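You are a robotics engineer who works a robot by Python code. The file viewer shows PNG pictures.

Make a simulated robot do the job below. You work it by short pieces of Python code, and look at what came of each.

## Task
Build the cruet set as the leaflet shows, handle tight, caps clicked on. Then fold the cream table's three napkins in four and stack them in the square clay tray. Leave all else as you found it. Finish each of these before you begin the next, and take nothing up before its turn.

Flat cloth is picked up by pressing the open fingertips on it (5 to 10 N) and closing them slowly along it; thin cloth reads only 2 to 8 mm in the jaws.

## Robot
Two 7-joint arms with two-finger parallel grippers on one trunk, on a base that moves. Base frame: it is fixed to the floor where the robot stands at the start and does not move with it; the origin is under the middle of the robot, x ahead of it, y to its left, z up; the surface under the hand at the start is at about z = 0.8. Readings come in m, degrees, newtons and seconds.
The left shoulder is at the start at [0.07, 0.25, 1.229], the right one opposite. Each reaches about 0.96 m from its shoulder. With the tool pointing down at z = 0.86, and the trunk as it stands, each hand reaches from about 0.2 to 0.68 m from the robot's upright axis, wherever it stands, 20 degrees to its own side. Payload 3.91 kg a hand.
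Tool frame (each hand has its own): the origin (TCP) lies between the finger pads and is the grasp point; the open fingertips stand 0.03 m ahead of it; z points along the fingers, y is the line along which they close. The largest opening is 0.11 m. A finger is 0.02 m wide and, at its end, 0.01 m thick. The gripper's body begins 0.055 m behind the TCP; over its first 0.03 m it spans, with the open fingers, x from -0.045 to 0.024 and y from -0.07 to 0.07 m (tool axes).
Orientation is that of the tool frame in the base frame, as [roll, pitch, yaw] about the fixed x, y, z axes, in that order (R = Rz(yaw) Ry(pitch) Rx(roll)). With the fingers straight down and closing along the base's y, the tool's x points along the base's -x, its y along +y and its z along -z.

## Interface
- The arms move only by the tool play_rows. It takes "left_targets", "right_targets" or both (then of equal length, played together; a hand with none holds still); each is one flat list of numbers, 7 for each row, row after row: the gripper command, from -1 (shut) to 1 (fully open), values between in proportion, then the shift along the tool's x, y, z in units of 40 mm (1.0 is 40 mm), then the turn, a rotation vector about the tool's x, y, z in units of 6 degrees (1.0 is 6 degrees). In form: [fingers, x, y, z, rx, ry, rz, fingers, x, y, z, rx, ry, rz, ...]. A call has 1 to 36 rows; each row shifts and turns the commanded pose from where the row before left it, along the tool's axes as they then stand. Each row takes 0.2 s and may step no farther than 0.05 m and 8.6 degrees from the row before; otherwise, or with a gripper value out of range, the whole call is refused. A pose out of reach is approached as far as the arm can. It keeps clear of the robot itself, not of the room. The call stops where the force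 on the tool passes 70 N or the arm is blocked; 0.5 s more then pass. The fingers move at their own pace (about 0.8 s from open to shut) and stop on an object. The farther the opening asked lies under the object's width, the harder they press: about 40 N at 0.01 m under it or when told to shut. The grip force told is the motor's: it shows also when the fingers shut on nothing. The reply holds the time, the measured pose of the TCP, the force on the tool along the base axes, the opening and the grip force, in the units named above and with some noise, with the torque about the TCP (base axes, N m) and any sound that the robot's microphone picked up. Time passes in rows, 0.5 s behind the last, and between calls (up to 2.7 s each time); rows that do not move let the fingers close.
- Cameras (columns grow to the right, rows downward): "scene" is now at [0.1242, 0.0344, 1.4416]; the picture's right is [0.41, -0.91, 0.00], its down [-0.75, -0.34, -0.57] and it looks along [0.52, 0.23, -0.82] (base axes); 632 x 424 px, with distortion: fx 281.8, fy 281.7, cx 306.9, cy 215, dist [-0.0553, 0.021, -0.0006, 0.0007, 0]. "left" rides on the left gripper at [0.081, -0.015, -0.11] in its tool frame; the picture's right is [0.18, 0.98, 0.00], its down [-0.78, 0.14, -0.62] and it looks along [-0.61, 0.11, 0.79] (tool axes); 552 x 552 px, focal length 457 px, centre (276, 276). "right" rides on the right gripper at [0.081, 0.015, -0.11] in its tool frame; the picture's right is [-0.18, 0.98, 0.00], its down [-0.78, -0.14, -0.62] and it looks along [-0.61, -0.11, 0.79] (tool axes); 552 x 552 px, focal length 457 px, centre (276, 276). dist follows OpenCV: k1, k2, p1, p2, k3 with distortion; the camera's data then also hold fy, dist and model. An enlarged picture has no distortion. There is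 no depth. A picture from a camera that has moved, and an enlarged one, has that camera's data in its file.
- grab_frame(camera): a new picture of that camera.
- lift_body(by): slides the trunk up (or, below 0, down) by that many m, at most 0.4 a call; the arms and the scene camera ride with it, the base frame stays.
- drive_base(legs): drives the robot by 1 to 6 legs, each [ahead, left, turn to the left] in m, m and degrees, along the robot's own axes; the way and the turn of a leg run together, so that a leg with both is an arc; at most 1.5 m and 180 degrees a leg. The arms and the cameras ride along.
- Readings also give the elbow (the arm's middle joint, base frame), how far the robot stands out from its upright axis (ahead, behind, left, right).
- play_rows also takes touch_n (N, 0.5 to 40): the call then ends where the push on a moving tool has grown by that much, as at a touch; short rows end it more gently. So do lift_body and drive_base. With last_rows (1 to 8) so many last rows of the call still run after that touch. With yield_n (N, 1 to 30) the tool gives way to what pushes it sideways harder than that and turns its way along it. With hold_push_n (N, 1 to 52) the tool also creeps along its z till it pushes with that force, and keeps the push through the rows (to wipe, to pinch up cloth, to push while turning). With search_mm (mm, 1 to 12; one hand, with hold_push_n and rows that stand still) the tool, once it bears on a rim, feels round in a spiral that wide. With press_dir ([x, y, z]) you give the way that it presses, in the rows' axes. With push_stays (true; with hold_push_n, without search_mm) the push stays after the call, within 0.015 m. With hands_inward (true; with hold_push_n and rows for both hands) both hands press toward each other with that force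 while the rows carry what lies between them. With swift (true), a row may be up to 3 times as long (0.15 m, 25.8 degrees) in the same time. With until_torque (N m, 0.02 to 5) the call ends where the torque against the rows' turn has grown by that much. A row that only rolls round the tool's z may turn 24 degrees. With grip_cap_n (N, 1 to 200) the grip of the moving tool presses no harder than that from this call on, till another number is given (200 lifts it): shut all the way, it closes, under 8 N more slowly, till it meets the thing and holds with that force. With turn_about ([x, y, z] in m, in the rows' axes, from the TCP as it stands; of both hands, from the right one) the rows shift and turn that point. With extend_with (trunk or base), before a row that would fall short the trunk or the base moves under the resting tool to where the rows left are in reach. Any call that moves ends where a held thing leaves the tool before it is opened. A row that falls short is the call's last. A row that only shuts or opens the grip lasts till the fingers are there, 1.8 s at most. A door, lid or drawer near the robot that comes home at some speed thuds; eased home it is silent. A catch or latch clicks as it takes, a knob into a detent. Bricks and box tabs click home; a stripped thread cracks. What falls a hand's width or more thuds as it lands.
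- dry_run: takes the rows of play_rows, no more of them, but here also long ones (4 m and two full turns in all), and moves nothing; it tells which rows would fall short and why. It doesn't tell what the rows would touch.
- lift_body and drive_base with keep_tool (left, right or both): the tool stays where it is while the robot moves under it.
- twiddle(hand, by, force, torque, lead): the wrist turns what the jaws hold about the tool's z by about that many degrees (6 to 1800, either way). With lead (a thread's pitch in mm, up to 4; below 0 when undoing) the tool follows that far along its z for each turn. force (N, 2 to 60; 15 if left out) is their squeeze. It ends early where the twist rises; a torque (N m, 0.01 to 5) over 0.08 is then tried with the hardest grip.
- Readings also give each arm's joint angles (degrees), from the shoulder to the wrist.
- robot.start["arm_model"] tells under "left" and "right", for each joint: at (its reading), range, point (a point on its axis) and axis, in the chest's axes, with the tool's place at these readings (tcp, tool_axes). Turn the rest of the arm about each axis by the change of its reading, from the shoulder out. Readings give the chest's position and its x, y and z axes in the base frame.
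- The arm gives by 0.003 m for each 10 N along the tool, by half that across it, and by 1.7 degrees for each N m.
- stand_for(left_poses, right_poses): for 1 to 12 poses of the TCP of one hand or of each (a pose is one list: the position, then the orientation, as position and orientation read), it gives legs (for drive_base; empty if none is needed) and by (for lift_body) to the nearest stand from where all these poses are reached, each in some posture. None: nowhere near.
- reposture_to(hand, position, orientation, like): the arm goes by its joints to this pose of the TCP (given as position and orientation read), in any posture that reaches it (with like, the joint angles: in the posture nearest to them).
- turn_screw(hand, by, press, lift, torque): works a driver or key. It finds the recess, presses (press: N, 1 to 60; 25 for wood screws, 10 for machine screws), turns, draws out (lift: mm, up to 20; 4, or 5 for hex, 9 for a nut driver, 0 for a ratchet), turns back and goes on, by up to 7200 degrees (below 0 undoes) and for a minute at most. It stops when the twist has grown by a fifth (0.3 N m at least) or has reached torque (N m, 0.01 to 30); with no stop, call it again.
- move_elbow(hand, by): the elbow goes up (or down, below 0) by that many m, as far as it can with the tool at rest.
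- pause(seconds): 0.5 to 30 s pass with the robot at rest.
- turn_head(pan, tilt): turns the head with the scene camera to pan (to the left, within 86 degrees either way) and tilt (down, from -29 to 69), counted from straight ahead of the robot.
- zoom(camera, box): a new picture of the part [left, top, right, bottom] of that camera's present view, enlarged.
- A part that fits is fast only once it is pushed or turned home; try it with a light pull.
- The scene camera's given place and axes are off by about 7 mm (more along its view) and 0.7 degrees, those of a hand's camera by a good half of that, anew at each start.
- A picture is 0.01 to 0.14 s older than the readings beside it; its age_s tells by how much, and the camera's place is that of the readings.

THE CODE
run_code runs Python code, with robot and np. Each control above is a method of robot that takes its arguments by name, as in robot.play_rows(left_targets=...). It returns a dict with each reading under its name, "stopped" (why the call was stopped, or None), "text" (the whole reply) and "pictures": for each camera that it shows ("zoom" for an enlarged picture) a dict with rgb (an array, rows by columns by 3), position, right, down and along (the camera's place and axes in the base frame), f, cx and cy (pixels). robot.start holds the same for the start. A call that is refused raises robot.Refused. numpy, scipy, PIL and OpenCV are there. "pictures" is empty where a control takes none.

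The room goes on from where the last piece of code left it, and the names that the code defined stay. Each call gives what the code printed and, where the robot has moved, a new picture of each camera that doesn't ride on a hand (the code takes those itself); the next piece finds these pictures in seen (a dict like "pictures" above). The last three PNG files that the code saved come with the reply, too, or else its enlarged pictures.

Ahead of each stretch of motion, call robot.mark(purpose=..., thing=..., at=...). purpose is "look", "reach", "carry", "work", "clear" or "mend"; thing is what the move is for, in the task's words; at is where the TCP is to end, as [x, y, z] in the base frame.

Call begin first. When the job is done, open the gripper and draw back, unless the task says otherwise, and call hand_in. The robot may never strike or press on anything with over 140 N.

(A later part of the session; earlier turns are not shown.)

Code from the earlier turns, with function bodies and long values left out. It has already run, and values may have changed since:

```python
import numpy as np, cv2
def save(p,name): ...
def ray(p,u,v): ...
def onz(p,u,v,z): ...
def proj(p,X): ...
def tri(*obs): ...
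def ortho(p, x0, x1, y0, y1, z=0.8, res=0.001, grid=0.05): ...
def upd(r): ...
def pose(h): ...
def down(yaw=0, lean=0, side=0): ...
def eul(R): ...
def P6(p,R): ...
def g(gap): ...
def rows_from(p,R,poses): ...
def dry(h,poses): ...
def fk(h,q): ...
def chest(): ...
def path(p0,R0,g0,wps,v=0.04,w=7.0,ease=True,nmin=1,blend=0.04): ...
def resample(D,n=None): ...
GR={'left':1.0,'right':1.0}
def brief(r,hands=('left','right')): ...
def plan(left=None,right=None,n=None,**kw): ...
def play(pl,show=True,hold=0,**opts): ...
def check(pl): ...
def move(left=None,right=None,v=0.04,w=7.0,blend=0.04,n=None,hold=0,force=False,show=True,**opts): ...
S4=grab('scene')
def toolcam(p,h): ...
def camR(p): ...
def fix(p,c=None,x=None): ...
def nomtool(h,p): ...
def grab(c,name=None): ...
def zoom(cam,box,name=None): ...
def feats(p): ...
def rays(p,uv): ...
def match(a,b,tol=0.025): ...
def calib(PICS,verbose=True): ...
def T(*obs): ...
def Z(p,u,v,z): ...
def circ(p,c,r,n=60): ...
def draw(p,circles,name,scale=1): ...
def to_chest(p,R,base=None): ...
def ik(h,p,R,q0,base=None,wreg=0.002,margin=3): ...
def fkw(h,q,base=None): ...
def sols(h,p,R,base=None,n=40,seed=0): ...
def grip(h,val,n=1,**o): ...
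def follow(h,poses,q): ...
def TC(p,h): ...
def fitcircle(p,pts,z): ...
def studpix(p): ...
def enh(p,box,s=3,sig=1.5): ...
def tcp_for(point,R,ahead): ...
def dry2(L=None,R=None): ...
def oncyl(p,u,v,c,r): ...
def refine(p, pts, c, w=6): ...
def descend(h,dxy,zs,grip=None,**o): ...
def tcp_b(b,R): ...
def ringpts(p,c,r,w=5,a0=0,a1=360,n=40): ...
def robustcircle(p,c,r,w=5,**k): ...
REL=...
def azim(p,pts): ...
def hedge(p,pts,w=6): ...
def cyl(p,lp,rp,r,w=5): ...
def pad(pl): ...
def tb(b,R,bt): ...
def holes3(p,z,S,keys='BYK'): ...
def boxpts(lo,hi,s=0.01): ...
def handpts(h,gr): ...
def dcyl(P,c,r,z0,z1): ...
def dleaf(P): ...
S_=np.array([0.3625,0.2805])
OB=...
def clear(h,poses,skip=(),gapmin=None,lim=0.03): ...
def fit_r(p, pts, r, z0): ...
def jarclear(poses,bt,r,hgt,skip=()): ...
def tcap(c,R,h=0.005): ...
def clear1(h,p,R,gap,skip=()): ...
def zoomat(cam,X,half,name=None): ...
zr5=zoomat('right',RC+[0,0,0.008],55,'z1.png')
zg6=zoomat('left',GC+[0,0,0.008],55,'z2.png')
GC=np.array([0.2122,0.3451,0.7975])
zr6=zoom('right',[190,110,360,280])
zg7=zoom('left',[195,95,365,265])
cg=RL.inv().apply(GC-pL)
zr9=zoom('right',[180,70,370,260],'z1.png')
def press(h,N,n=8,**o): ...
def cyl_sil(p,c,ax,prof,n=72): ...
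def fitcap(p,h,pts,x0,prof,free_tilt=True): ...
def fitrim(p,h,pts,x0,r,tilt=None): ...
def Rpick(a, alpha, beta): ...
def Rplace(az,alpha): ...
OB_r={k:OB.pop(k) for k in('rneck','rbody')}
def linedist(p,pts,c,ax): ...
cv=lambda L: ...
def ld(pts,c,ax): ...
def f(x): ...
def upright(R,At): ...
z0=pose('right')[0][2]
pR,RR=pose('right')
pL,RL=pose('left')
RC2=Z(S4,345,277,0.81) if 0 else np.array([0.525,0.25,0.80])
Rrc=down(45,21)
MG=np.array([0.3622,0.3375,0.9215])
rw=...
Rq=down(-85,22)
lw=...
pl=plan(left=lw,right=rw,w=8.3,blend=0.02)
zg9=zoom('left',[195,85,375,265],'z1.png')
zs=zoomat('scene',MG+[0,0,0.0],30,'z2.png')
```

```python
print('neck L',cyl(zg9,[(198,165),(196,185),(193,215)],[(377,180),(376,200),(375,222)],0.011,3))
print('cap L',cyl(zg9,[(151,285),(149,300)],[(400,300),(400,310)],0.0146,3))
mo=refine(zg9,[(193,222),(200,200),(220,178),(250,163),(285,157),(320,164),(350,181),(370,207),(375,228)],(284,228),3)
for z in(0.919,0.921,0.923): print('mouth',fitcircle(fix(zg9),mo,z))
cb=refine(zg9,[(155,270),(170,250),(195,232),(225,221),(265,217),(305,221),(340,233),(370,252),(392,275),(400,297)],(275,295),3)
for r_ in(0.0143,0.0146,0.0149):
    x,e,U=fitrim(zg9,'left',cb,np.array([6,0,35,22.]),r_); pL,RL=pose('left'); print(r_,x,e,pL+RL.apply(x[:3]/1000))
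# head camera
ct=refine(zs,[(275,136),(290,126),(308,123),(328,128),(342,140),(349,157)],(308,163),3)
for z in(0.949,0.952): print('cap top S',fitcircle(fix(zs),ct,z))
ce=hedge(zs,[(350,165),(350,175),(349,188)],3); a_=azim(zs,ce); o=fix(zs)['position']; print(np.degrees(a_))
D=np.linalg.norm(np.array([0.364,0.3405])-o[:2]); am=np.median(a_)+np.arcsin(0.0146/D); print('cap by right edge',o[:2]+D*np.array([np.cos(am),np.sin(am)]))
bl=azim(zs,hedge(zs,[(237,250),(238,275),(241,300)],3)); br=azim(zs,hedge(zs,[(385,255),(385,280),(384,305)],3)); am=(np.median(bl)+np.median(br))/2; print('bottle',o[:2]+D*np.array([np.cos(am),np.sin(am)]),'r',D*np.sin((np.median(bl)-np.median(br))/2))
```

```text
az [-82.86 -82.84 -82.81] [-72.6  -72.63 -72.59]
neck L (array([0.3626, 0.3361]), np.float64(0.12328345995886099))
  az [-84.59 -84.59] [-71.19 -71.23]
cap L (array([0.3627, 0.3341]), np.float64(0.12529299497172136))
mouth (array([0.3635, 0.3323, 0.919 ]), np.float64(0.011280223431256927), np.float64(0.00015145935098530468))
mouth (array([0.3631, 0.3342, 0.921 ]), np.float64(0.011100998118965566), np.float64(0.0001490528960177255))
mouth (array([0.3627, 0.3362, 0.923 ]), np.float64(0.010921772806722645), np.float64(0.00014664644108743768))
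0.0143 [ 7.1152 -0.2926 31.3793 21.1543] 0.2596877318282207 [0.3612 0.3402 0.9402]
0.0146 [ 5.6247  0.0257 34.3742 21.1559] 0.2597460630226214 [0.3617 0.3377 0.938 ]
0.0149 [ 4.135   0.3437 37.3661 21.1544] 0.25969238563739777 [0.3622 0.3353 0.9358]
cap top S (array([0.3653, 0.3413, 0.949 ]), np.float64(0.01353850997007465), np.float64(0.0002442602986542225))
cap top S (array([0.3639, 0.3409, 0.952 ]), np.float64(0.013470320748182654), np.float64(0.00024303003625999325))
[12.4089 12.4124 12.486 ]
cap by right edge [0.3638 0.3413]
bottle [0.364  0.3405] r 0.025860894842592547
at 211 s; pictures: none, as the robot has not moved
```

```python
def hedge2(p,pts,w=4):
    im=cv2.GaussianBlur(p['rgb'].astype(np.float32),(0,0),1.0,sigmaY=2.0); out=[]
    for u,v in pts:
        s=np.arange(-w,w+0.01,0.1); X=(u+s).astype(np.float32)
        row=np.stack([np.interp(X,np.arange(im.shape[1]),im[int(v),:,c]) for c in range(3)],1); gr=np.linalg.norm(row[10:]-row[:-10],axis=1)
        wgt=np.clip(gr-0.7*gr.max(),0,None); out.append(((X[5:-5]*wgt).sum()/wgt.sum(),int(v)))
    return np.array(out)
hedge=hedge2
print('red cap, open fingers',cyl(zr6,[(121,290),(122,320),(123,350)],[(395,270),(397,300),(400,330)],0.0146,4))
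print('red cap, before',cyl(zr5,[(82,240),(83,280),(84,320)],[(424,225),(427,260),(430,300)],0.0146,4))
print('green cap, open',cyl(zg7,[(161,300),(156,330),(151,360)],[(432,310),(431,340),(430,370)],0.0146,4))
print('green cap, before',cyl(zg6,[(118,165),(111,210),(104,255)],[(456,190),(455,230),(453,270)],0.0146,4))
print(fix(zr5)['position'],fix(zr6)['position'],fix(zg6)['position'],fix(zg7)['position'])
print('red neck 1',cyl(zr9,[(167,288),(167,296),(167,304)],[(344,275),(345,285),(346,293)],0.011,3))
print('red cap 1',cyl(zr9,[(142,368),(142,375),(142,382)],[(382,344),(382,347)],0.0146,3))
print('green neck',cyl(zg9,[(198,168),(196,185),(194,205)],[(377,180),(376,200),(375,218)],0.011,3))
```

```text
az [-3.83 -3.69 -3.71] [9.31 9.23 9.23]
red cap, open fingers (array([0.7652, 0.1497]), np.float64(0.12953334877964842))
  az [-3.85 -3.8  -3.83] [8.   7.99 8.  ]
red cap, before (array([0.7656, 0.1499]), np.float64(0.141709967247605))
  az [-49.13 -49.24 -49.3 ] [-35.7  -35.71 -35.74]
green cap, open (array([0.2139, 0.3432]), np.float64(0.12393522073629219))
  az [-49.33 -49.35 -49.36] [-36.7  -36.73 -36.83]
green cap, before (array([0.2135, 0.3438]), np.float64(0.132826689541139))
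[0.624  0.1448 0.9528] [0.6358 0.1435 0.9006] [0.1164 0.4344 0.9574] [0.1225 0.4268 0.905 ]
  az [35.82 35.82 35.81] [45.76 45.76 45.76]
red neck 1 (array([0.3699, 0.2259]), np.float64(0.1269296129833498))
  az [34.3  34.31 34.31] [47.32 47.32]
red cap 1 (array([0.3713, 0.2272]), np.float64(0.1288156247269981))
  az [-82.84 -82.84 -82.81] [-72.59 -72.6  -72.72]
green neck (array([0.3626, 0.3361]), np.float64(0.12329120722845624))
at 211 s; pictures: none, as the robot has not moved
```

```python
z0=pose('left')[0][2]; zg_start=z0
r=descend('left',[0.0004,-0.0006],[z0-0.004,z0-0.008,z0-0.011]+list(np.arange(z0-0.0125,z0-0.030,-0.0015)),touch_n=2.5)
print('sunk',z0-pose('left')[0][2])
zg10=zoom('left',[195,85,375,265],'z1.png'); zs=zoomat('scene',MG+[0,0,0.0],30,'z2.png')
```

```text
t 214.3 stopped: stopped in row 13 (left hand): the force on the tool changed by as much as was asked; the commanded pose now lies on the row's line, as far along as the tool got
 left p [0.3621, 0.3447, 0.9497] o [-179.9, 21.9, 95.0] F [0.5, 0.6, 0.7] T [-0.04, 0.09, -0.02] gap 0.0273 gf 40.4
    q [44.0, 44.6, -73.2, 125.8, 58.2, -72.4, -10.6] elbow [0.2399, 0.7681, 1.114]
 left joints allow a turn about the tool's z of: [200.0, -220.0]
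 stopped in row 13 (left hand): the force on the tool changed by as much as was asked; the commanded pose now lies on the row's line, as far along as the tool got
sunk 0.022299999999999986
at 214 s; pictures: scene, z1.png, z2.png
```

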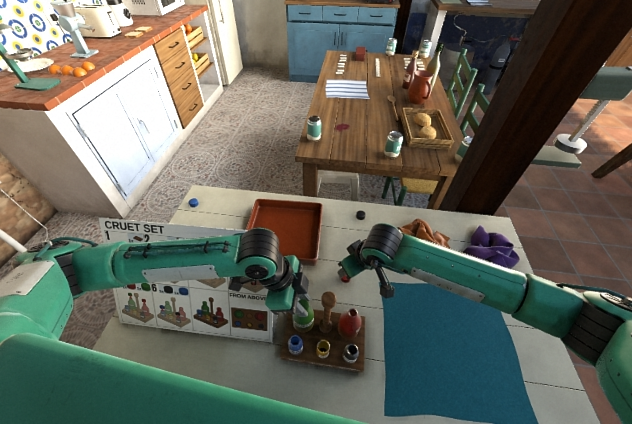

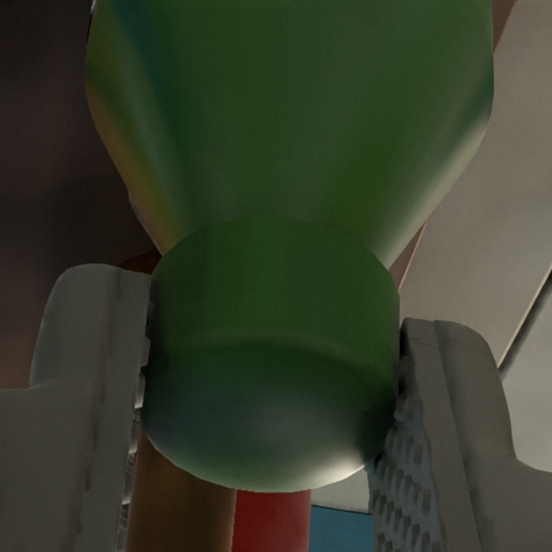

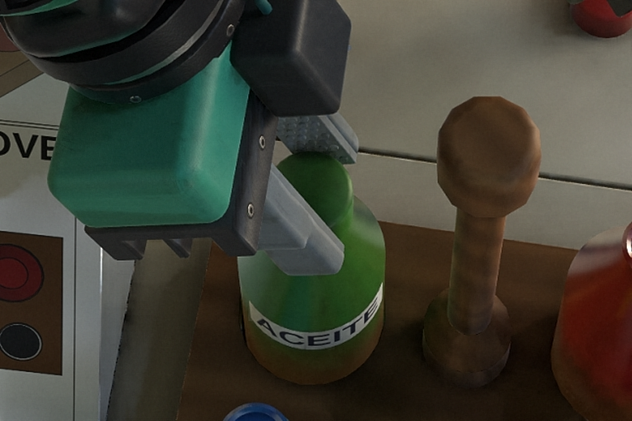

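```python
robot.mark(purpose='work',thing='green cap',at=[0.3621,0.3447,0.944])
r=press('left',16,n=7); zg11=zoom('left',[195,85,375,265],'z1.png')
```

```text
t 215.8 stopped: None
 left p [0.3617, 0.3448, 0.9483] o [-180.0, 22.2, 94.8] F [-0.3, 1.4, 16.5] T [-0.09, 0.12, -0.02] gap 0.0273 gf 39.5
    q [43.7, 44.7, -73.2, 125.5, 58.1, -71.9, -11.1] elbow [0.2389, 0.768, 1.1129]
 left joints allow a turn about the tool's z of: [200.0, -230.0]
 heard: snap
at 216 s; pictures: scene, z1.png
```

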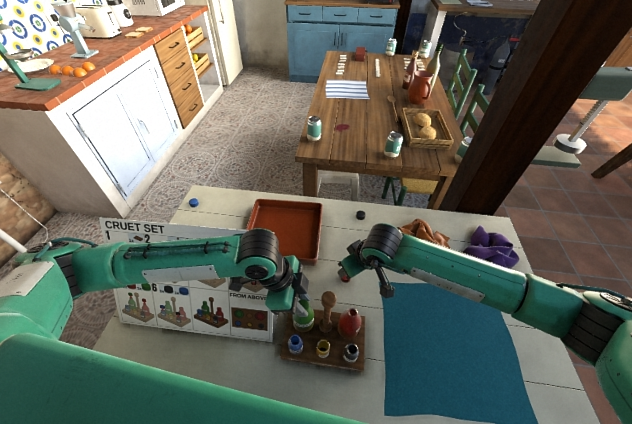

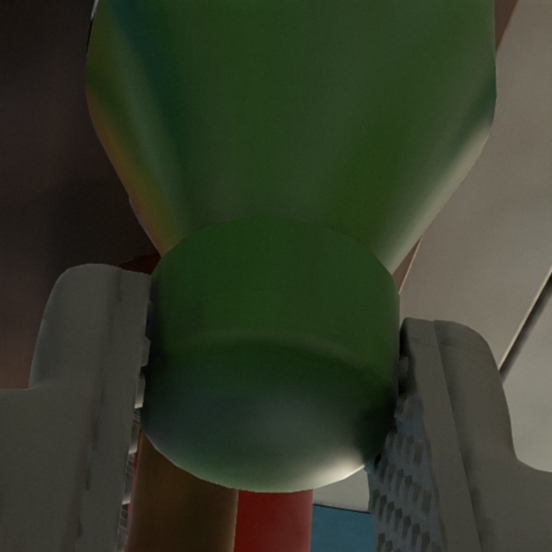

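```python
def vrows(h,dzs,gr=None):
    R=pose(h)[1]; out=[]
    for dz in dzs: out+=[GR[h] if gr is None else gr]+[float(v) for v in R.inv().apply([0,0,dz])/0.04]+[0,0,0]
    return out
zseat=pose('left')[0][2]
r=upd(robot.play_rows(left_targets=vrows('left',[0.003,0.003,0.003]))); brief(r,['left']); print('rose',pose('left')[0][2]-zseat)
zg12=zoom('left',[195,85,375,265],'z2.png'); save(np.hstack([zg11['rgb'],zg12['rgb']]),'z2.png')
```

```text
t 216.9 stopped: None
 left p [0.3616, 0.3448, 0.9502] o [-179.9, 21.9, 95.0] F [0.6, 0.6, -0.8] T [-0.05, 0.09, -0.03] gap 0.0273 gf 40.0
    q [44.0, 44.6, -73.1, 125.9, 58.2, -72.5, -10.5] elbow [0.2401, 0.7681, 1.114]
 left joints allow a turn about the tool's z of: [200.0, -220.0]
rose 0.0019000000000000128
at 217 s; pictures: scene, z2.png
```

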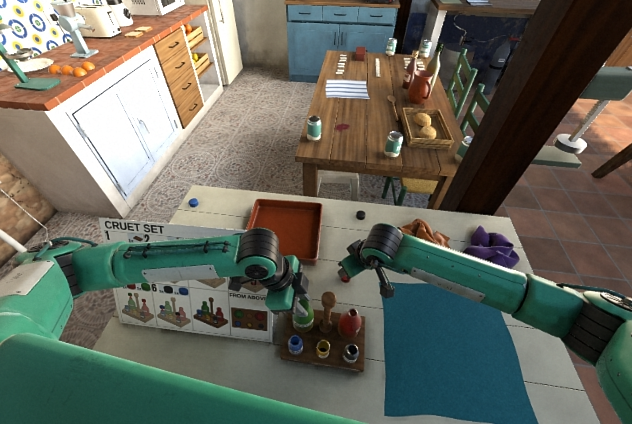

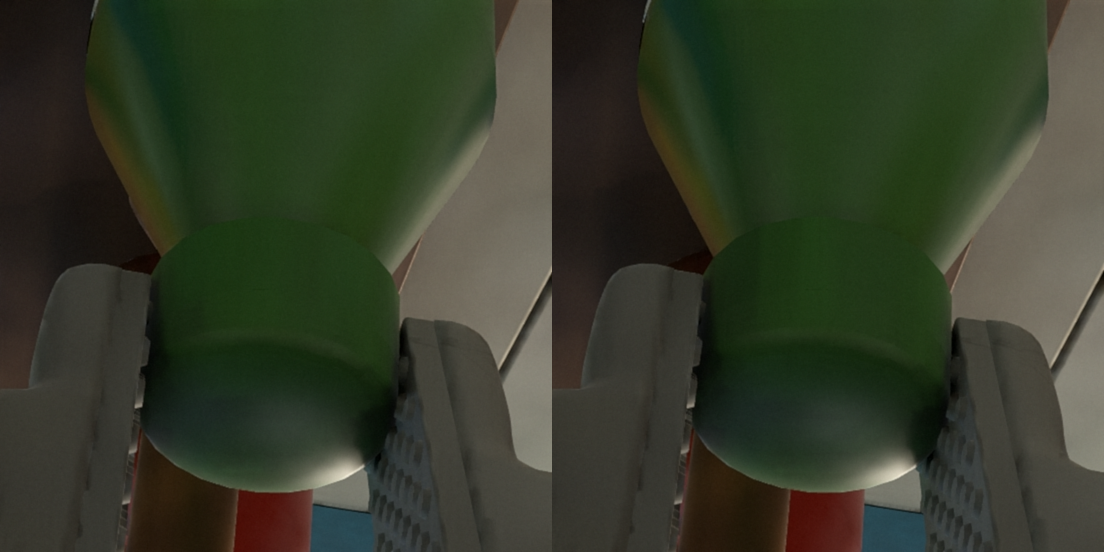

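```python
r=upd(robot.play_rows(left_targets=vrows('left',[-0.002])+[g(0.04),0,0,0,0,0,0])); GR['left']=g(0.04); brief(r,['left'])
zr14=zoomat('right',RC2+[0,0,0.008],55,'z1.png')
pL,RL=pose('left')
lw=[(pL+RL.apply([0,0,-0.04])+[-0.015,0,0.03],None,g(0.04)),([0.34,0.40,1.16],down(-55,18),g(0.05)),([0.50,0.62,1.17],down(-20,18),g(0.05))]
pl=plan(left=lw,blend=0.03); clear('left',pl['left'],skip=('gneck',),lim=0.05); check(pl)
```

```text
t 217.5 stopped: None
 left p [0.3619, 0.345, 0.9495] o [-179.8, 21.9, 95.0] F [0.6, 0.6, 0.7] T [-0.04, 0.09, -0.04] gap 0.0403 gf 0.0
    q [43.9, 44.7, -73.2, 125.8, 58.2, -72.4, -10.7] elbow [0.2398, 0.768, 1.113]
 left joints allow a turn about the tool's z of: [200.0, -220.0]
left clearances: {('body', 'leaflet'): (0.02, 0), ('fing', 'gbody'): (0.029, 0), ('body', 'knob'): (0.037, 0), ('fing', 'shaft'): (0.04, 0), ('fing', 'knob'): (0.04, 1)}
15 rows: every row is in reach
at 218 s; pictures: scene, z1.png
```

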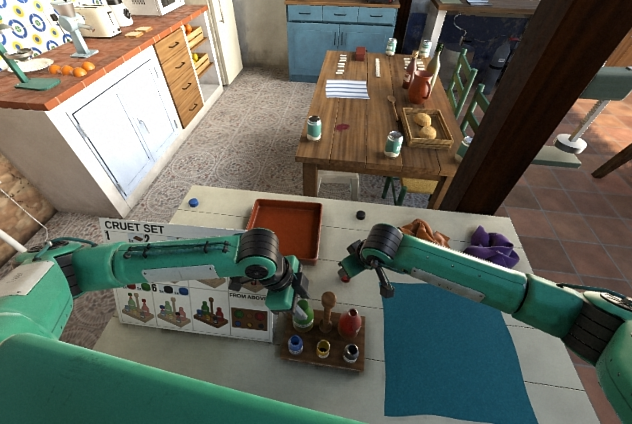

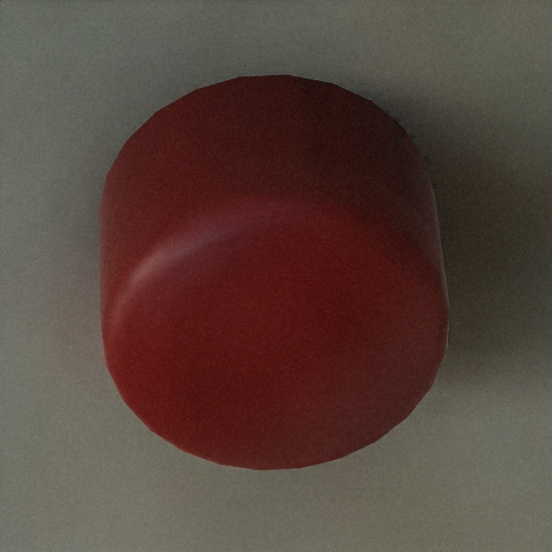

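```python
rb=refine(zr14,[(106,178),(124,147),(155,113),(192,91),(235,78),(275,75),(315,81),(360,95),(395,118),(420,150),(433,185)],(268,215),4)
c,rr,e=fit_r(zr14,rb,0.0146,0.80); print(c,rr,e)
print(cyl(zr14,[(100,235),(100,270),(101,310)],[(437,210),(442,250),(446,285)],0.0146,4))
RC2=np.array([c[0],c[1],min(max(c[2],0.799),0.801)])
CT=np.array([0.005,0,0.03])
rw=[(tcap(RC2,Rrc,0.025),Rrc,g(0.048)),(tcap(RC2,Rrc,0.0042),Rrc,g(0.044))]
pl=plan(left=lw,right=rw,blend=0.03)
if abs(c[2]-0.80)<0.004 and check(pl):
    robot.mark(purpose='reach',thing='red cap',at=[float(v) for v in rw[-1][0]])
    r=play(pl); zr15=zoom('right',[190,110,360,280]); draw(zr15,[(c,0.0146)],'z1.png')
    r=grip('right',-1); zr16=zoom('right',[190,110,360,280],'z2.png')
    zs0=zoomat('scene',[0.371,0.226,0.92],30,'z3.png')
```

```text
[0.5271 0.2511 0.7983] 0.01459999999999443 9.044472850217901e-05
  az [32.52 32.52 32.5 ] [44.99 44.99 44.99]
(array([0.5267, 0.2509]), np.float64(0.13443300909203548))
15 rows: every row is in reach
t 221.6 stopped: None
 left p [0.4984, 0.6208, 1.1698] o [180.0, 18.3, 160.1] F [0.4, 0.5, 0.5] T [-0.06, 0.07, -0.03] gap 0.0502 gf 0.1
    q [58.7, 70.0, -48.5, 117.9, 78.9, -88.2, 22.7] elbow [0.1647, 0.8709, 1.2571]
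 right p [0.5223, 0.247, 0.8328] o [179.9, 20.9, -134.9] F [0.2, -0.3, -0.4] T [0.07, 0.03, 0.05] gap 0.0455 gf 0.0
    q [51.8, 22.6, -85.9, 89.5, -135.1, 60.3, -152.6] elbow [0.3281, -0.1341, 1.0921]
 left joints allow a turn about the tool's z of: [190.0, -150.0]
 right joints allow a turn about the tool's z of: [360.0, -60.0]
t 222.7 stopped: None
 right p [0.5221, 0.2466, 0.8331] o [179.9, 20.7, -134.9] F [0.0, -0.5, -0.3] T [0.08, 0.01, 0.05] gap 0.0273 gf 40.3
    q [51.9, 22.6, -85.9, 89.6, -135.0, 60.5, -152.6] elbow [0.328, -0.1349, 1.0929]
 right joints allow a turn about the tool's z of: [360.0, -60.0]
at 223 s; pictures: scene, z1.png, z2.png, z3.png
```

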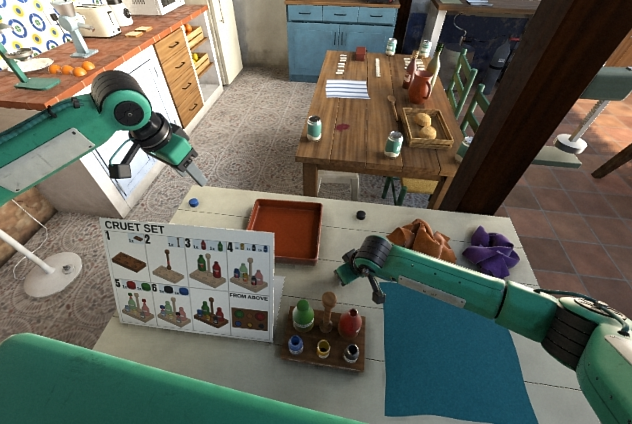

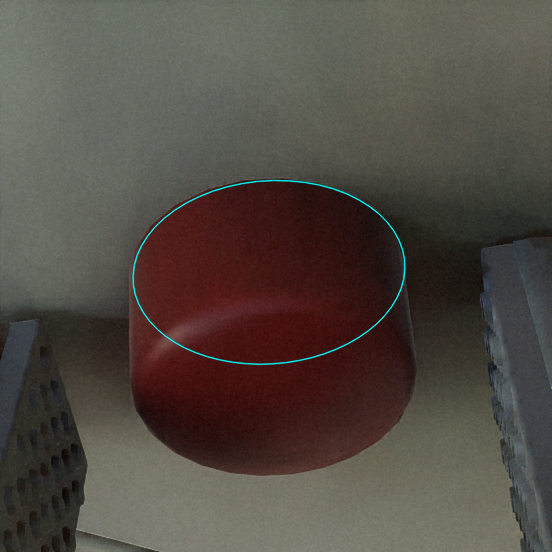

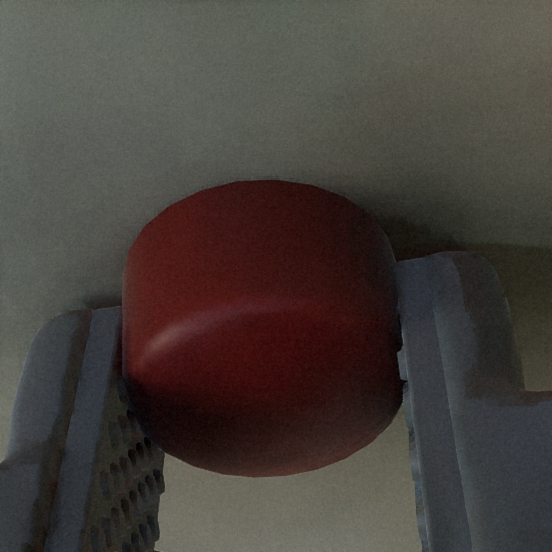

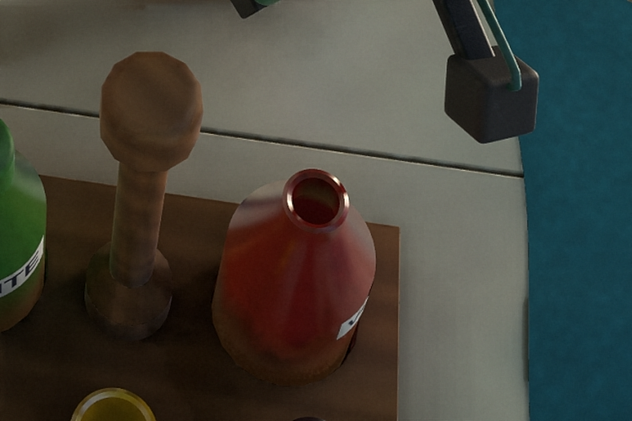

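```python
OB['gneck']=(S_+REL['G'],0.015,0.8,0.93)
mS,rr=robustcircle(zs0,Z(zs0,316,199,0.9225),0.011,w=4); print('mouth by head',mS,rr)
arc=refine(zr16,[(127,262),(140,235),(165,210),(200,192),(235,183),(270,180),(310,185),(345,197),(372,215),(390,238)],(260,275),3)
x,e,U=fitrim(zr16,'right',arc,np.array([6,0,35,21.]),0.0146); print(x,e)
pR,RR=pose('right'); cr=np.array([x[0],0,x[2]])/1000; print(RR.inv().apply(c-pR))
MR=np.array([0.3700,0.2257,0.9235])
for yq in(82,75,68):
    Rq=down(yq,21)
    rw=[(tb(RC2+[-0.01,-0.01,0.09],RR,cr),RR,None),(tb([0.42,0.20,0.965],down(65,21),cr),down(65,21),None),(tb(MR+[0.0,-0.005,0.035],Rq,cr),Rq,None),(tb(MR+[0,0,0.015],Rq,cr),Rq,None)]
    if check(plan(right=rw+[(tb(MR+[0,0,-0.015],Rq,cr),Rq,None)],blend=0.02)): break
pl=plan(right=rw,blend=0.02); c1=clear('right',pl['right'],gapmin=0.029,skip=('table',)); jarclear(pl['right'],cr,0.015,0.015); print(yq)
if c1>0.01:
    robot.mark(purpose='carry',thing='red cap',at=[float(v) for v in tb(MR+[0,0,-0.009],Rq,cr)])
    r=play(pl); zr17=zoom('right',[180,85,360,265],'z1.png'); zs=zoomat('scene',[0.371,0.226,0.92],30,'z2.png')
```

```text
mouth by head [0.3725 0.2259 0.9225] 0.010985602156123302
[ 7.2001 -0.3375 37.5108 23.5122] 0.6259831315781589
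[ 0.0061 -0.0004  0.035 ]
11 rows: every row is in reach
right clearances: {('fing', 'rneck'): (0.021, 9), ('fing', 'knob'): (0.027, 9), ('cam', 'rbody'): (0.029, 0)}
load clearances {'knob': 0.027, 'rneck': 0.015}
82
t 225.1 stopped: None
 right p [0.3694, 0.2191, 0.9755] o [-179.9, 21.1, -98.1] F [0.1, -0.4, -0.5] T [0.06, 0.04, 0.06] gap 0.0273 gf 39.9
    q [64.2, 36.1, -92.0, 124.2, -120.1, 66.7, -172.1] elbow [0.3321, -0.2191, 1.178]
 right joints allow a turn about the tool's z of: [360.0, -40.0]
at 225 s; pictures: scene, z1.png, z2.png
```

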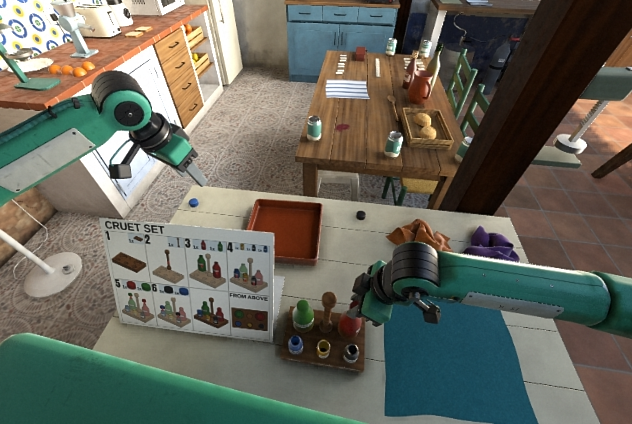

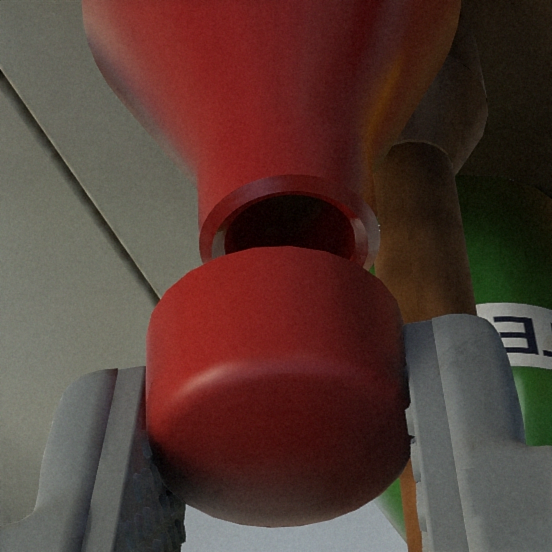

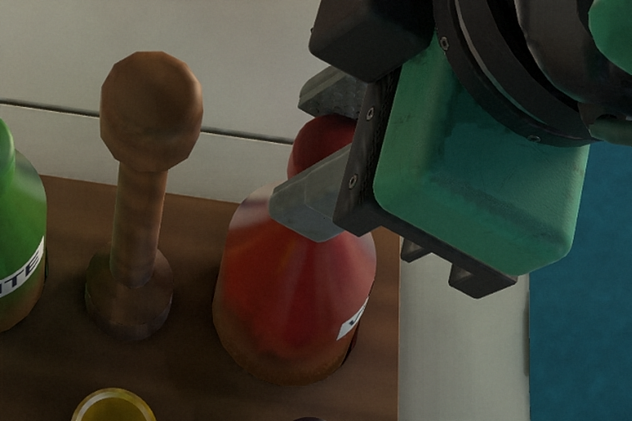

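```python
print('neck R',cyl(zr17,[(198,185),(198,205),(199,230)],[(371,175),(374,195),(378,220)],0.011,3))
print('cap R',cyl(zr17,[(147,335),(146,350),(146,362)],[(402,312),(404,319)],0.0146,3))
mo=refine(zr17,[(200,250),(204,225),(222,200),(252,182),(288,175),(322,179),(352,194),(372,217),(380,242)],(290,247),3)
print('mouth',fit_r(zr17,mo,0.011,0.923))
cb=refine(zr17,[(151,318),(165,293),(188,272),(215,258),(250,248),(280,246),(315,250),(348,262),(372,279),(392,298)],(275,330),3)
x,e,U=fitrim(zr17,'right',cb,np.array([6,0,35,21.]),0.0146); pR,RR=pose('right'); print(x,e,pR+RR.apply(x[:3]/1000))
ce=hedge(zs,[(289,163),(288,170),(287,177)],3); a_=azim(zs,ce); o=fix(zs)['position']; print(np.degrees(a_))
D=np.linalg.norm(mS[:2]-o[:2]); am=np.median(a_)-np.arcsin(0.0146/D); print('cap by left edge',o[:2]+D*np.array([np.cos(am),np.sin(am)]))
def bodyS(p):
    bl=azim(p,hedge(p,[(221,255),(217,275),(213,300)],3)); br=azim(p,hedge(p,[(375,255),(374,275),(372,290)],3)); o=fix(p)['position']; am=(np.median(bl)+np.median(br))/2; return o[:2]+D*np.array([np.cos(am),np.sin(am)])
print('body now/before',bodyS(zs),bodyS(zs0),'mouth',mS)
```

```text
az [70.24 70.26 70.34] [80.31 80.39 80.33]
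neck R (array([0.3703, 0.2282]), np.float64(0.12531445802467456))
  az [67.32 67.29 67.3 ] [80.97 81.04]
cap R (array([0.3719, 0.2247]), np.float64(0.12236001246256488))
mouth (array([0.3701, 0.2276, 0.9233]), np.float64(0.01100000000000077), np.float64(8.908177007986053e-05))
[ 8.5759  0.0871 30.5867 13.8029] 0.4591888638560457 [0.3698 0.2221 0.9439]
[-6.5012 -6.548  -6.6836]
cap by left edge [0.372  0.2227]
body now/before [0.3726 0.2262] [0.3725 0.2262] mouth [0.3725 0.2259 0.9225]
at 225 s; pictures: none, as the robot has not moved
```

```python
z0=pose('right')[0][2]
r=descend('right',[-0.0015,0.0032],[z0-0.003,z0-0.006,z0-0.009,z0-0.012]+list(np.arange(z0-0.0135,z0-0.030,-0.0015)),touch_n=2.5)
print('sunk',z0-pose('right')[0][2])
zr18=zoom('right',[180,85,360,265],'z1.png'); zs=zoomat('scene',[0.371,0.226,0.92],30,'z2.png')
```

```text
t 228.8 stopped: stopped in row 16 (right hand): the force on the tool changed by as much as was asked; the commanded pose now lies on the row's line, as far along as the tool got
 right p [0.3682, 0.2221, 0.9498] o [-179.9, 21.1, -98.1] F [0.0, -0.4, -0.5] T [0.08, 0.02, 0.05] gap 0.0273 gf 41.0
    q [62.8, 35.3, -94.3, 122.1, -122.8, 64.4, -172.1] elbow [0.3299, -0.2139, 1.168]
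 right joints allow a turn about the tool's z of: [360.0, -50.0]
 stopped in row 16 (right hand): the force on the tool changed by as much as was asked; the commanded pose now lies on the row's line, as far along as the tool got
sunk 0.025700000000000056
at 229 s; pictures: scene, z1.png, z2.png
```

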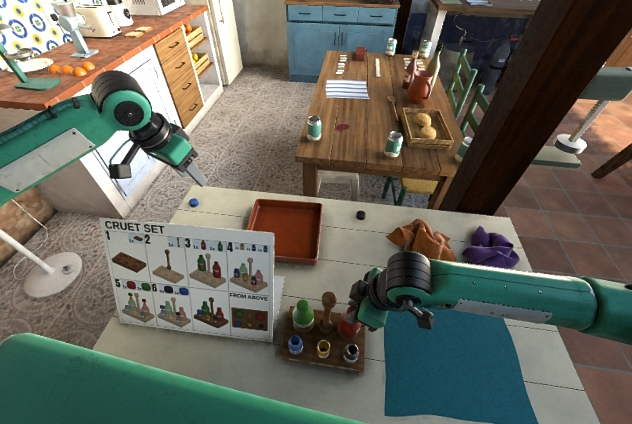

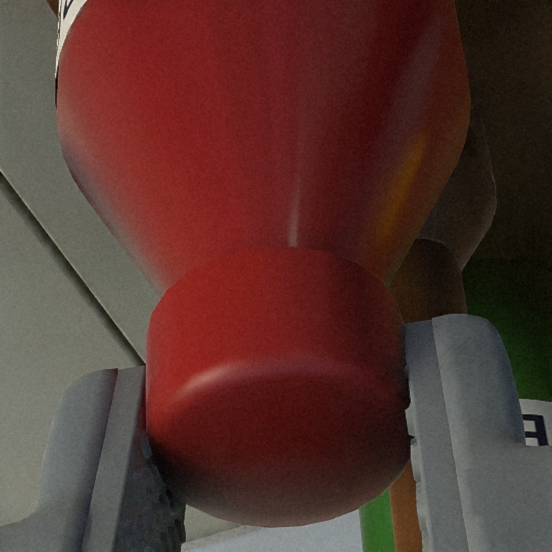

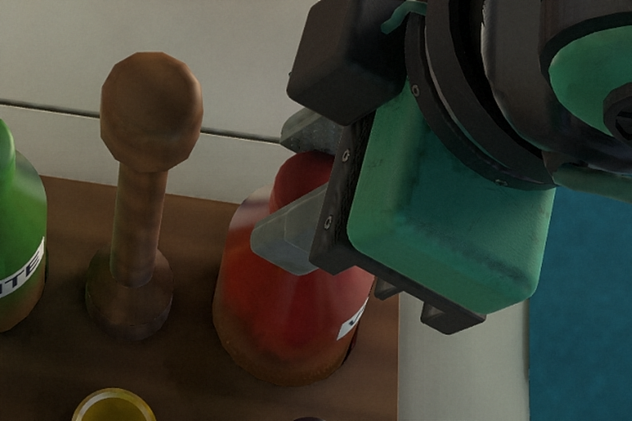

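```python
robot.mark(purpose='work',thing='red cap',at=[0.3682,0.2221,0.948])
r=press('right',16,n=7); zr19=zoom('right',[180,85,360,265]); zseat=pose('right')[0][2]
if 'snap' in r['text']:
    r=upd(robot.play_rows(right_targets=vrows('right',[0.003,0.003,0.003]))); brief(r,['right']); print('rose',pose('right')[0][2]-zseat)
    zr20=zoom('right',[180,85,360,265]); save(np.hstack([zr19['rgb'],zr20['rgb']]),'z2.png')
cr=np.array([0.0065,0,0.0352])
for yaw in(10,15,20,25,30):
    R_=down(yaw,21); print(yaw,clear1('right',tb([0.3700,0.228,0.9145],R_,cr),R_,0.037,skip=('rneck','rbody')))
print('label',oncyl(zs,338,332,[0.3725,0.226],0.026))
```

```text
t 230.3 stopped: None
 right p [0.3676, 0.2224, 0.9481] o [-179.7, 21.3, -98.0] F [-0.3, -1.8, 15.9] T [0.06, 0.04, 0.05] gap 0.0273 gf 40.0
    q [62.5, 35.3, -94.4, 121.9, -123.0, 64.0, -172.3] elbow [0.3289, -0.2139, 1.1669]
 right joints allow a turn about the tool's z of: [360.0, -50.0]
 heard: snap
t 231.3 stopped: None
 right p [0.3671, 0.2226, 0.9502] o [-179.9, 21.0, -98.1] F [0.0, -0.3, -1.7] T [0.04, 0.03, 0.06] gap 0.0273 gf 39.5
    q [62.8, 35.2, -94.3, 122.3, -122.8, 64.5, -171.9] elbow [0.3299, -0.214, 1.1692]
 right joints allow a turn about the tool's z of: [360.0, -50.0]
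rose 0.0020999999999999908
10 {('fing', 'knob'): -0.001, ('fing', 'shaft'): 0.007, ('body', 'knob'): 0.007}
15 {('fing', 'knob'): 0.001, ('fing', 'shaft'): 0.006, ('body', 'knob'): 0.007}
20 {('fing', 'knob'): 0.003, ('fing', 'shaft'): 0.006, ('body', 'knob'): 0.009}
25 {('fing', 'knob'): 0.005, ('fing', 'shaft'): 0.006, ('body', 'knob'): 0.01}
30 {('fing', 'knob'): 0.007, ('fing', 'shaft'): 0.008, ('body', 'knob'): 0.012}
label (np.float64(-140.81019700303568), np.float64(0.8669625353765418))
at 231 s; pictures: scene, z2.png
```

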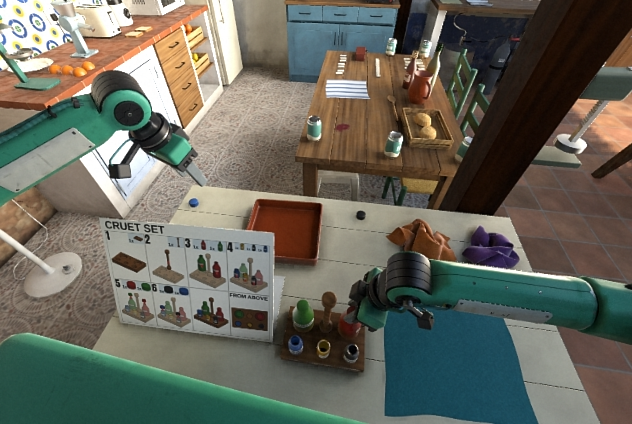

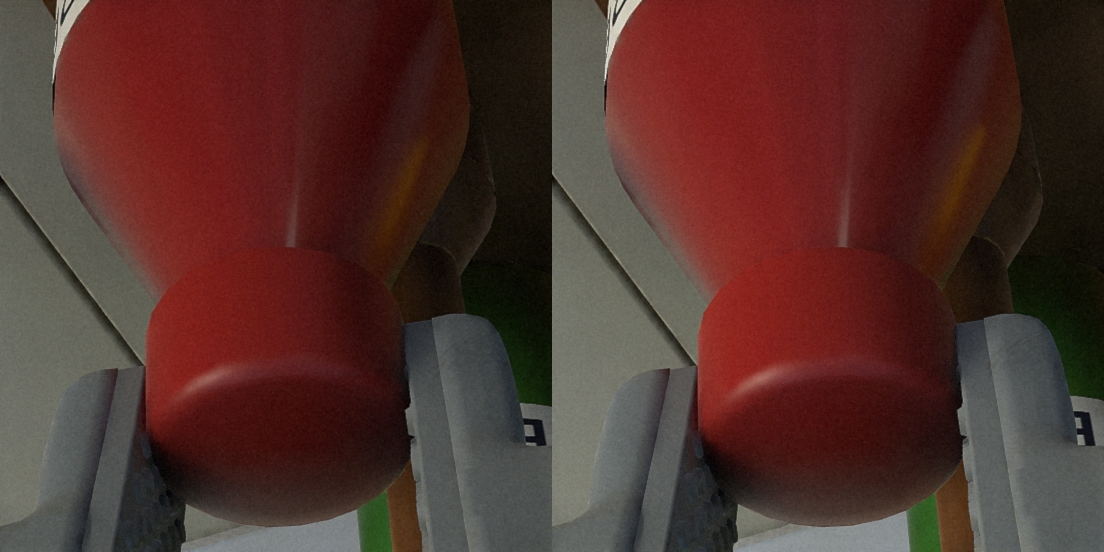

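```python
r=upd(robot.play_rows(right_targets=vrows('right',[-0.002])+[g(0.04),0,0,0,0,0,0])); GR['right']=g(0.04); brief(r,['right'])
OB['rneck']=(S_+REL['R'],0.015,0.8,0.93)
KC=np.array([0.780,0.2295,0.80]); pR,RR=pose('right')
for lean,yaw in((22,5),(23,0),(25,5),(26,0)):
    Rkc=down(yaw,lean)
    rw=[(pR+RR.apply([0,0,-0.035])+[0,-0.005,0.02],None,g(0.04)),([0.50,0.18,1.0],down(40,22),g(0.05)),([0.70,0.22,0.95],Rkc,g(0.054)),(tcap(KC+[-0.012,0,0],Rkc,0.06),Rkc,g(0.054))]
    if check(plan(right=rw+[(tcap(KC,Rkc,0.0),Rkc,None)],blend=0.025)): break
print(lean,yaw); LK=lean
pl=plan(right=rw,blend=0.025); c1=clear('right',pl['right'],skip=('rneck',))
if c1>0.008 and check(pl):
    robot.mark(purpose='reach',thing='black cap',at=[float(v) for v in tcap(KC,Rkc)])
    r=play(pl); zk5=zoomat('right',KC+[0,0,0.008],58,'z1.png'); zs0=zoomat('scene',[0.308,0.213,0.87],30,'z2.png')
```

```text
t 231.9 stopped: None
 right p [0.3672, 0.2222, 0.949] o [-179.9, 21.0, -98.1] F [-0.1, -0.5, -0.5] T [0.08, 0.02, 0.05] gap 0.0403 gf 0.1
    q [62.7, 35.2, -94.4, 122.1, -122.8, 64.4, -172.0] elbow [0.33, -0.2141, 1.1681]
 right joints allow a turn about the tool's z of: [360.0, -50.0]
18 rows: right hand would fall short: row 18 (row 18: joint 4 at its end (1 is at the shoulder); short by 0.005 m and 0.0 degrees; the last pose is in reach with the trunk moved by -0.05 m; with extend_with the robot looks for a place from which the rows are in reach)
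18 rows: right hand would fall short: row 18 (row 18: joint 4 at its end (1 is at the shoulder); short by 0.004 m and 0.0 degrees; the last pose is in reach with the trunk moved by -0.05 m; with extend_with the robot looks for a place from which the rows are in reach)
18 rows: every row is in reach
25 5
right clearances: {}
16 rows: every row is in reach
t 235.6 stopped: None
 right p [0.7602, 0.2285, 0.89] o [-179.9, 25.0, -174.9] F [0.0, -0.6, -0.4] T [0.1, -0.02, 0.04] gap 0.0545 gf 0.1
    q [65.2, 3.2, -82.2, 43.6, -129.3, 56.9, -136.6] elbow [0.3949, -0.002, 1.159]
 right joints allow a turn about the tool's z of: [320.0, -40.0]
at 236 s; pictures: scene, z1.png, z2.png
```

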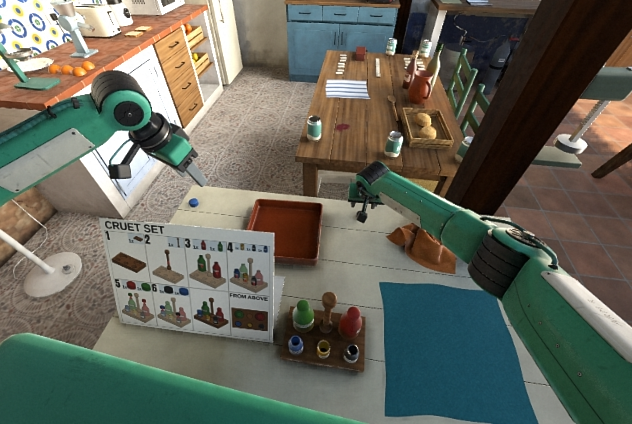

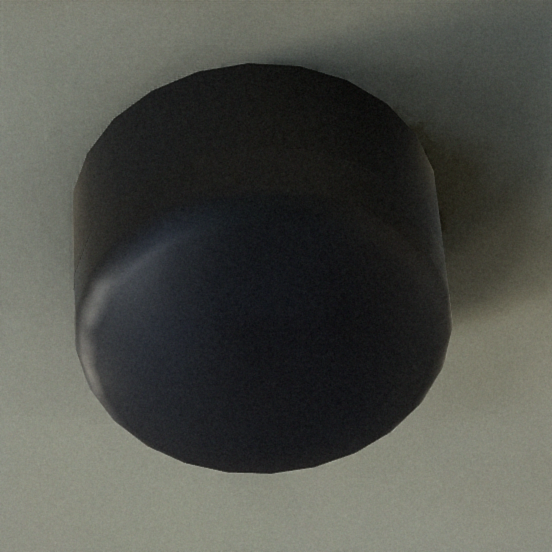

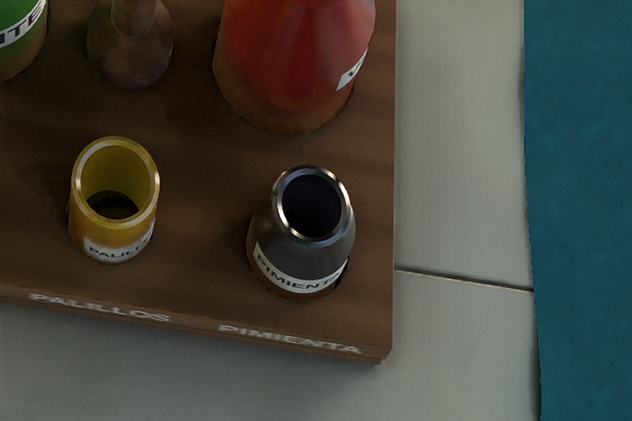

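```python
kb=refine(zk5,[(76,183),(90,150),(117,118),(150,94),(195,74),(250,64),(305,67),(350,83),(390,108),(418,140),(434,172)],(255,205),4)
for z in(0.798,0.80,0.802): print(fitcircle(fix(zk5),kb,z))
c,rr,e=fit_r(zk5,kb,0.0166,0.80); print(c)
print(cyl(zk5,[(74,225),(74,265),(75,305)],[(438,205),(443,245),(448,285)],0.0166,4))
mK,rr=robustcircle(zs0,Z(zs0,311,206,0.871),0.013,w=4); print('mouth by head',mK,rr)
KC=fitcircle(fix(zk5),kb,0.80)[0]
for k in('g','r'):
    cxy=S_+REL[k.upper()]; OB[k+'body']=(cxy,0.026,0.8,0.882); OB[k+'cone']=(cxy,0.02,0.8,0.896); OB[k+'neck']=(cxy,0.015,0.8,0.931)
for yaw in(50,60,70,80):
    R_=down(yaw,LK); print(yaw,clear1('right',tcap([0.307,0.213,0.862],R_),R_,0.044,skip=('black',)))
r=move(right=[(tcap(KC,Rkc,0.025),Rkc,g(0.052)),(tcap(KC,Rkc,0.0045),Rkc,g(0.048))],v=0.02,blend=0.012)
zk6=zoom('right',[180,100,370,290]); draw(zk6,[(KC,0.0166)],'z1.png')
if np.linalg.norm(r['right_wrist_force'])<2.5:
    r=grip('right',-1); zk7=zoom('right',[180,100,370,290],'z2.png')
```

```text
(array([0.7824, 0.2279, 0.798 ]), np.float64(0.01653991664721344), np.float64(0.0001254123333004585))
(array([0.7806, 0.228 , 0.8   ]), np.float64(0.01632755263387202), np.float64(0.0001238021034875858))
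(array([0.7787, 0.2281, 0.802 ]), np.float64(0.016115188620485013), np.float64(0.00012219187371887222))
[0.7829 0.2279 0.7974]
  az [-8.91 -8.94 -8.94] [4.42 4.4  4.31]
(array([0.7832, 0.2279]), np.float64(0.14293762948087527))
mouth by head [0.3079 0.2133 0.871 ] 0.012218961878125384
50 {('fing', 'yellow'): 0.022, ('fing', 'rneck'): 0.021, ('fing', 'rbody'): 0.01, ('fing', 'rcone'): 0.016}
60 {('fing', 'rneck'): 0.016, ('fing', 'rbody'): 0.005, ('fing', 'rcone'): 0.011}
70 {('fing', 'rneck'): 0.013, ('fing', 'rbody'): 0.003, ('fing', 'rcone'): 0.008}
80 {('fing', 'rneck'): 0.008, ('fing', 'rbody'): 0.002, ('fing', 'rcone'): 0.003}
5 rows: every row is in reach
t 237.1 stopped: None
 right p [0.7737, 0.2294, 0.8328] o [179.5, 25.2, -175.0] F [-0.4, -0.3, -0.5] T [0.07, -0.07, 0.03] gap 0.0476 gf 0.0
    q [62.6, -6.0, -81.1, 22.3, -125.4, 46.7, -147.4] elbow [0.3831, 0.0621, 1.1451]
 right joints allow a turn about the tool's z of: [330.0, -20.0]
t 238.7 stopped: None
 right p [0.7723, 0.2275, 0.8334] o [179.7, 24.9, -175.4] F [0.0, -0.5, -0.6] T [0.08, -0.02, 0.02] gap 0.0319 gf 40.2
    q [62.7, -5.5, -81.4, 23.3, -125.7, 47.4, -146.3] elbow [0.3829, 0.0589, 1.1452]
 right joints allow a turn about the tool's z of: [330.0, -20.0]
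at 239 s; pictures: scene, z1.png, z2.png
```

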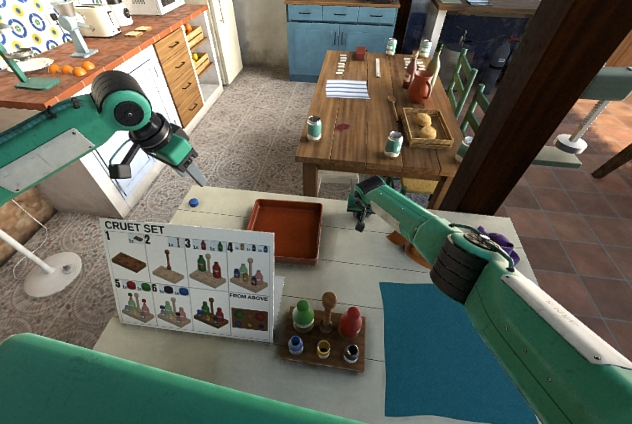

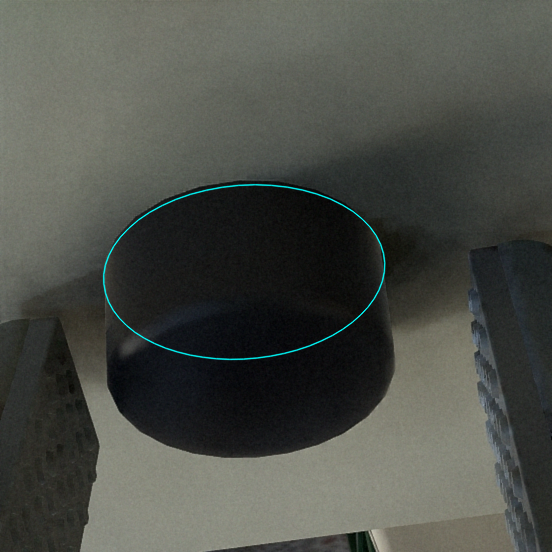

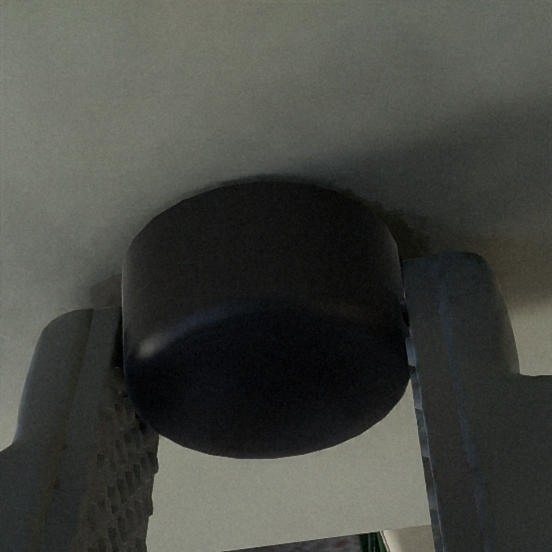

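```python
pR,RR=pose('right'); ck=RR.inv().apply(KC-pR); ck[1]=0; print(ck)
MK=np.array([0.3062,0.2130,0.871]); Rq=down(60,25)
rw=[(tb(KC+[-0.02,-0.005,0.08],RR,ck),RR,None),(tb([0.45,0.13,0.925],down(40,25),ck),down(40,25),None),(tb([0.325,0.15,0.92],Rq,ck),Rq,None),(tb(MK+[0.0,-0.005,0.035],Rq,ck),Rq,None),(tb(MK+[0,0,0.015],Rq,ck),Rq,None)]
ok=check(plan(right=rw+[(tb(MK+[0,0,-0.015],Rq,ck),Rq,None)],blend=0.02))
pl=plan(right=rw,blend=0.02); c1=clear('right',pl['right'],gapmin=0.033,skip=('table',)); c2=jarclear(pl['right'],ck,0.017,0.015)
if ok and c1>0.008 and c2>0.008:
    robot.mark(purpose='carry',thing='black cap',at=[float(v) for v in tb(MK+[0,0,-0.009],Rq,ck)])
    r=play(pl); zk8=zoom('right',[175,80,365,270],'z1.png'); zs=zoomat('scene',[0.308,0.213,0.87],30,'z2.png')
```

```text
[0.0066 0.     0.0338]
18 rows: every row is in reach
right clearances: {('fing', 'black'): (0.016, 16), ('fing', 'rcone'): (0.016, 16), ('fing', 'rbody'): (0.017, 16), ('fing', 'rneck'): (0.021, 16)}
load clearances {'black': 0.014, 'rbody': 0.022, 'rcone': 0.028}
t 243.1 stopped: None
 right p [0.3021, 0.2043, 0.918] o [-179.7, 25.2, -119.8] F [0.0, -0.4, -0.7] T [0.09, 0.02, 0.06] gap 0.0319 gf 40.3
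    q [51.2, 38.9, -97.2, 131.8, -149.6, 67.8, -140.8] elbow [0.2809, -0.2352, 1.1192]
 right joints allow a turn about the tool's z of: [360.0, -90.0]
at 243 s; pictures: scene, z1.png, z2.png
```

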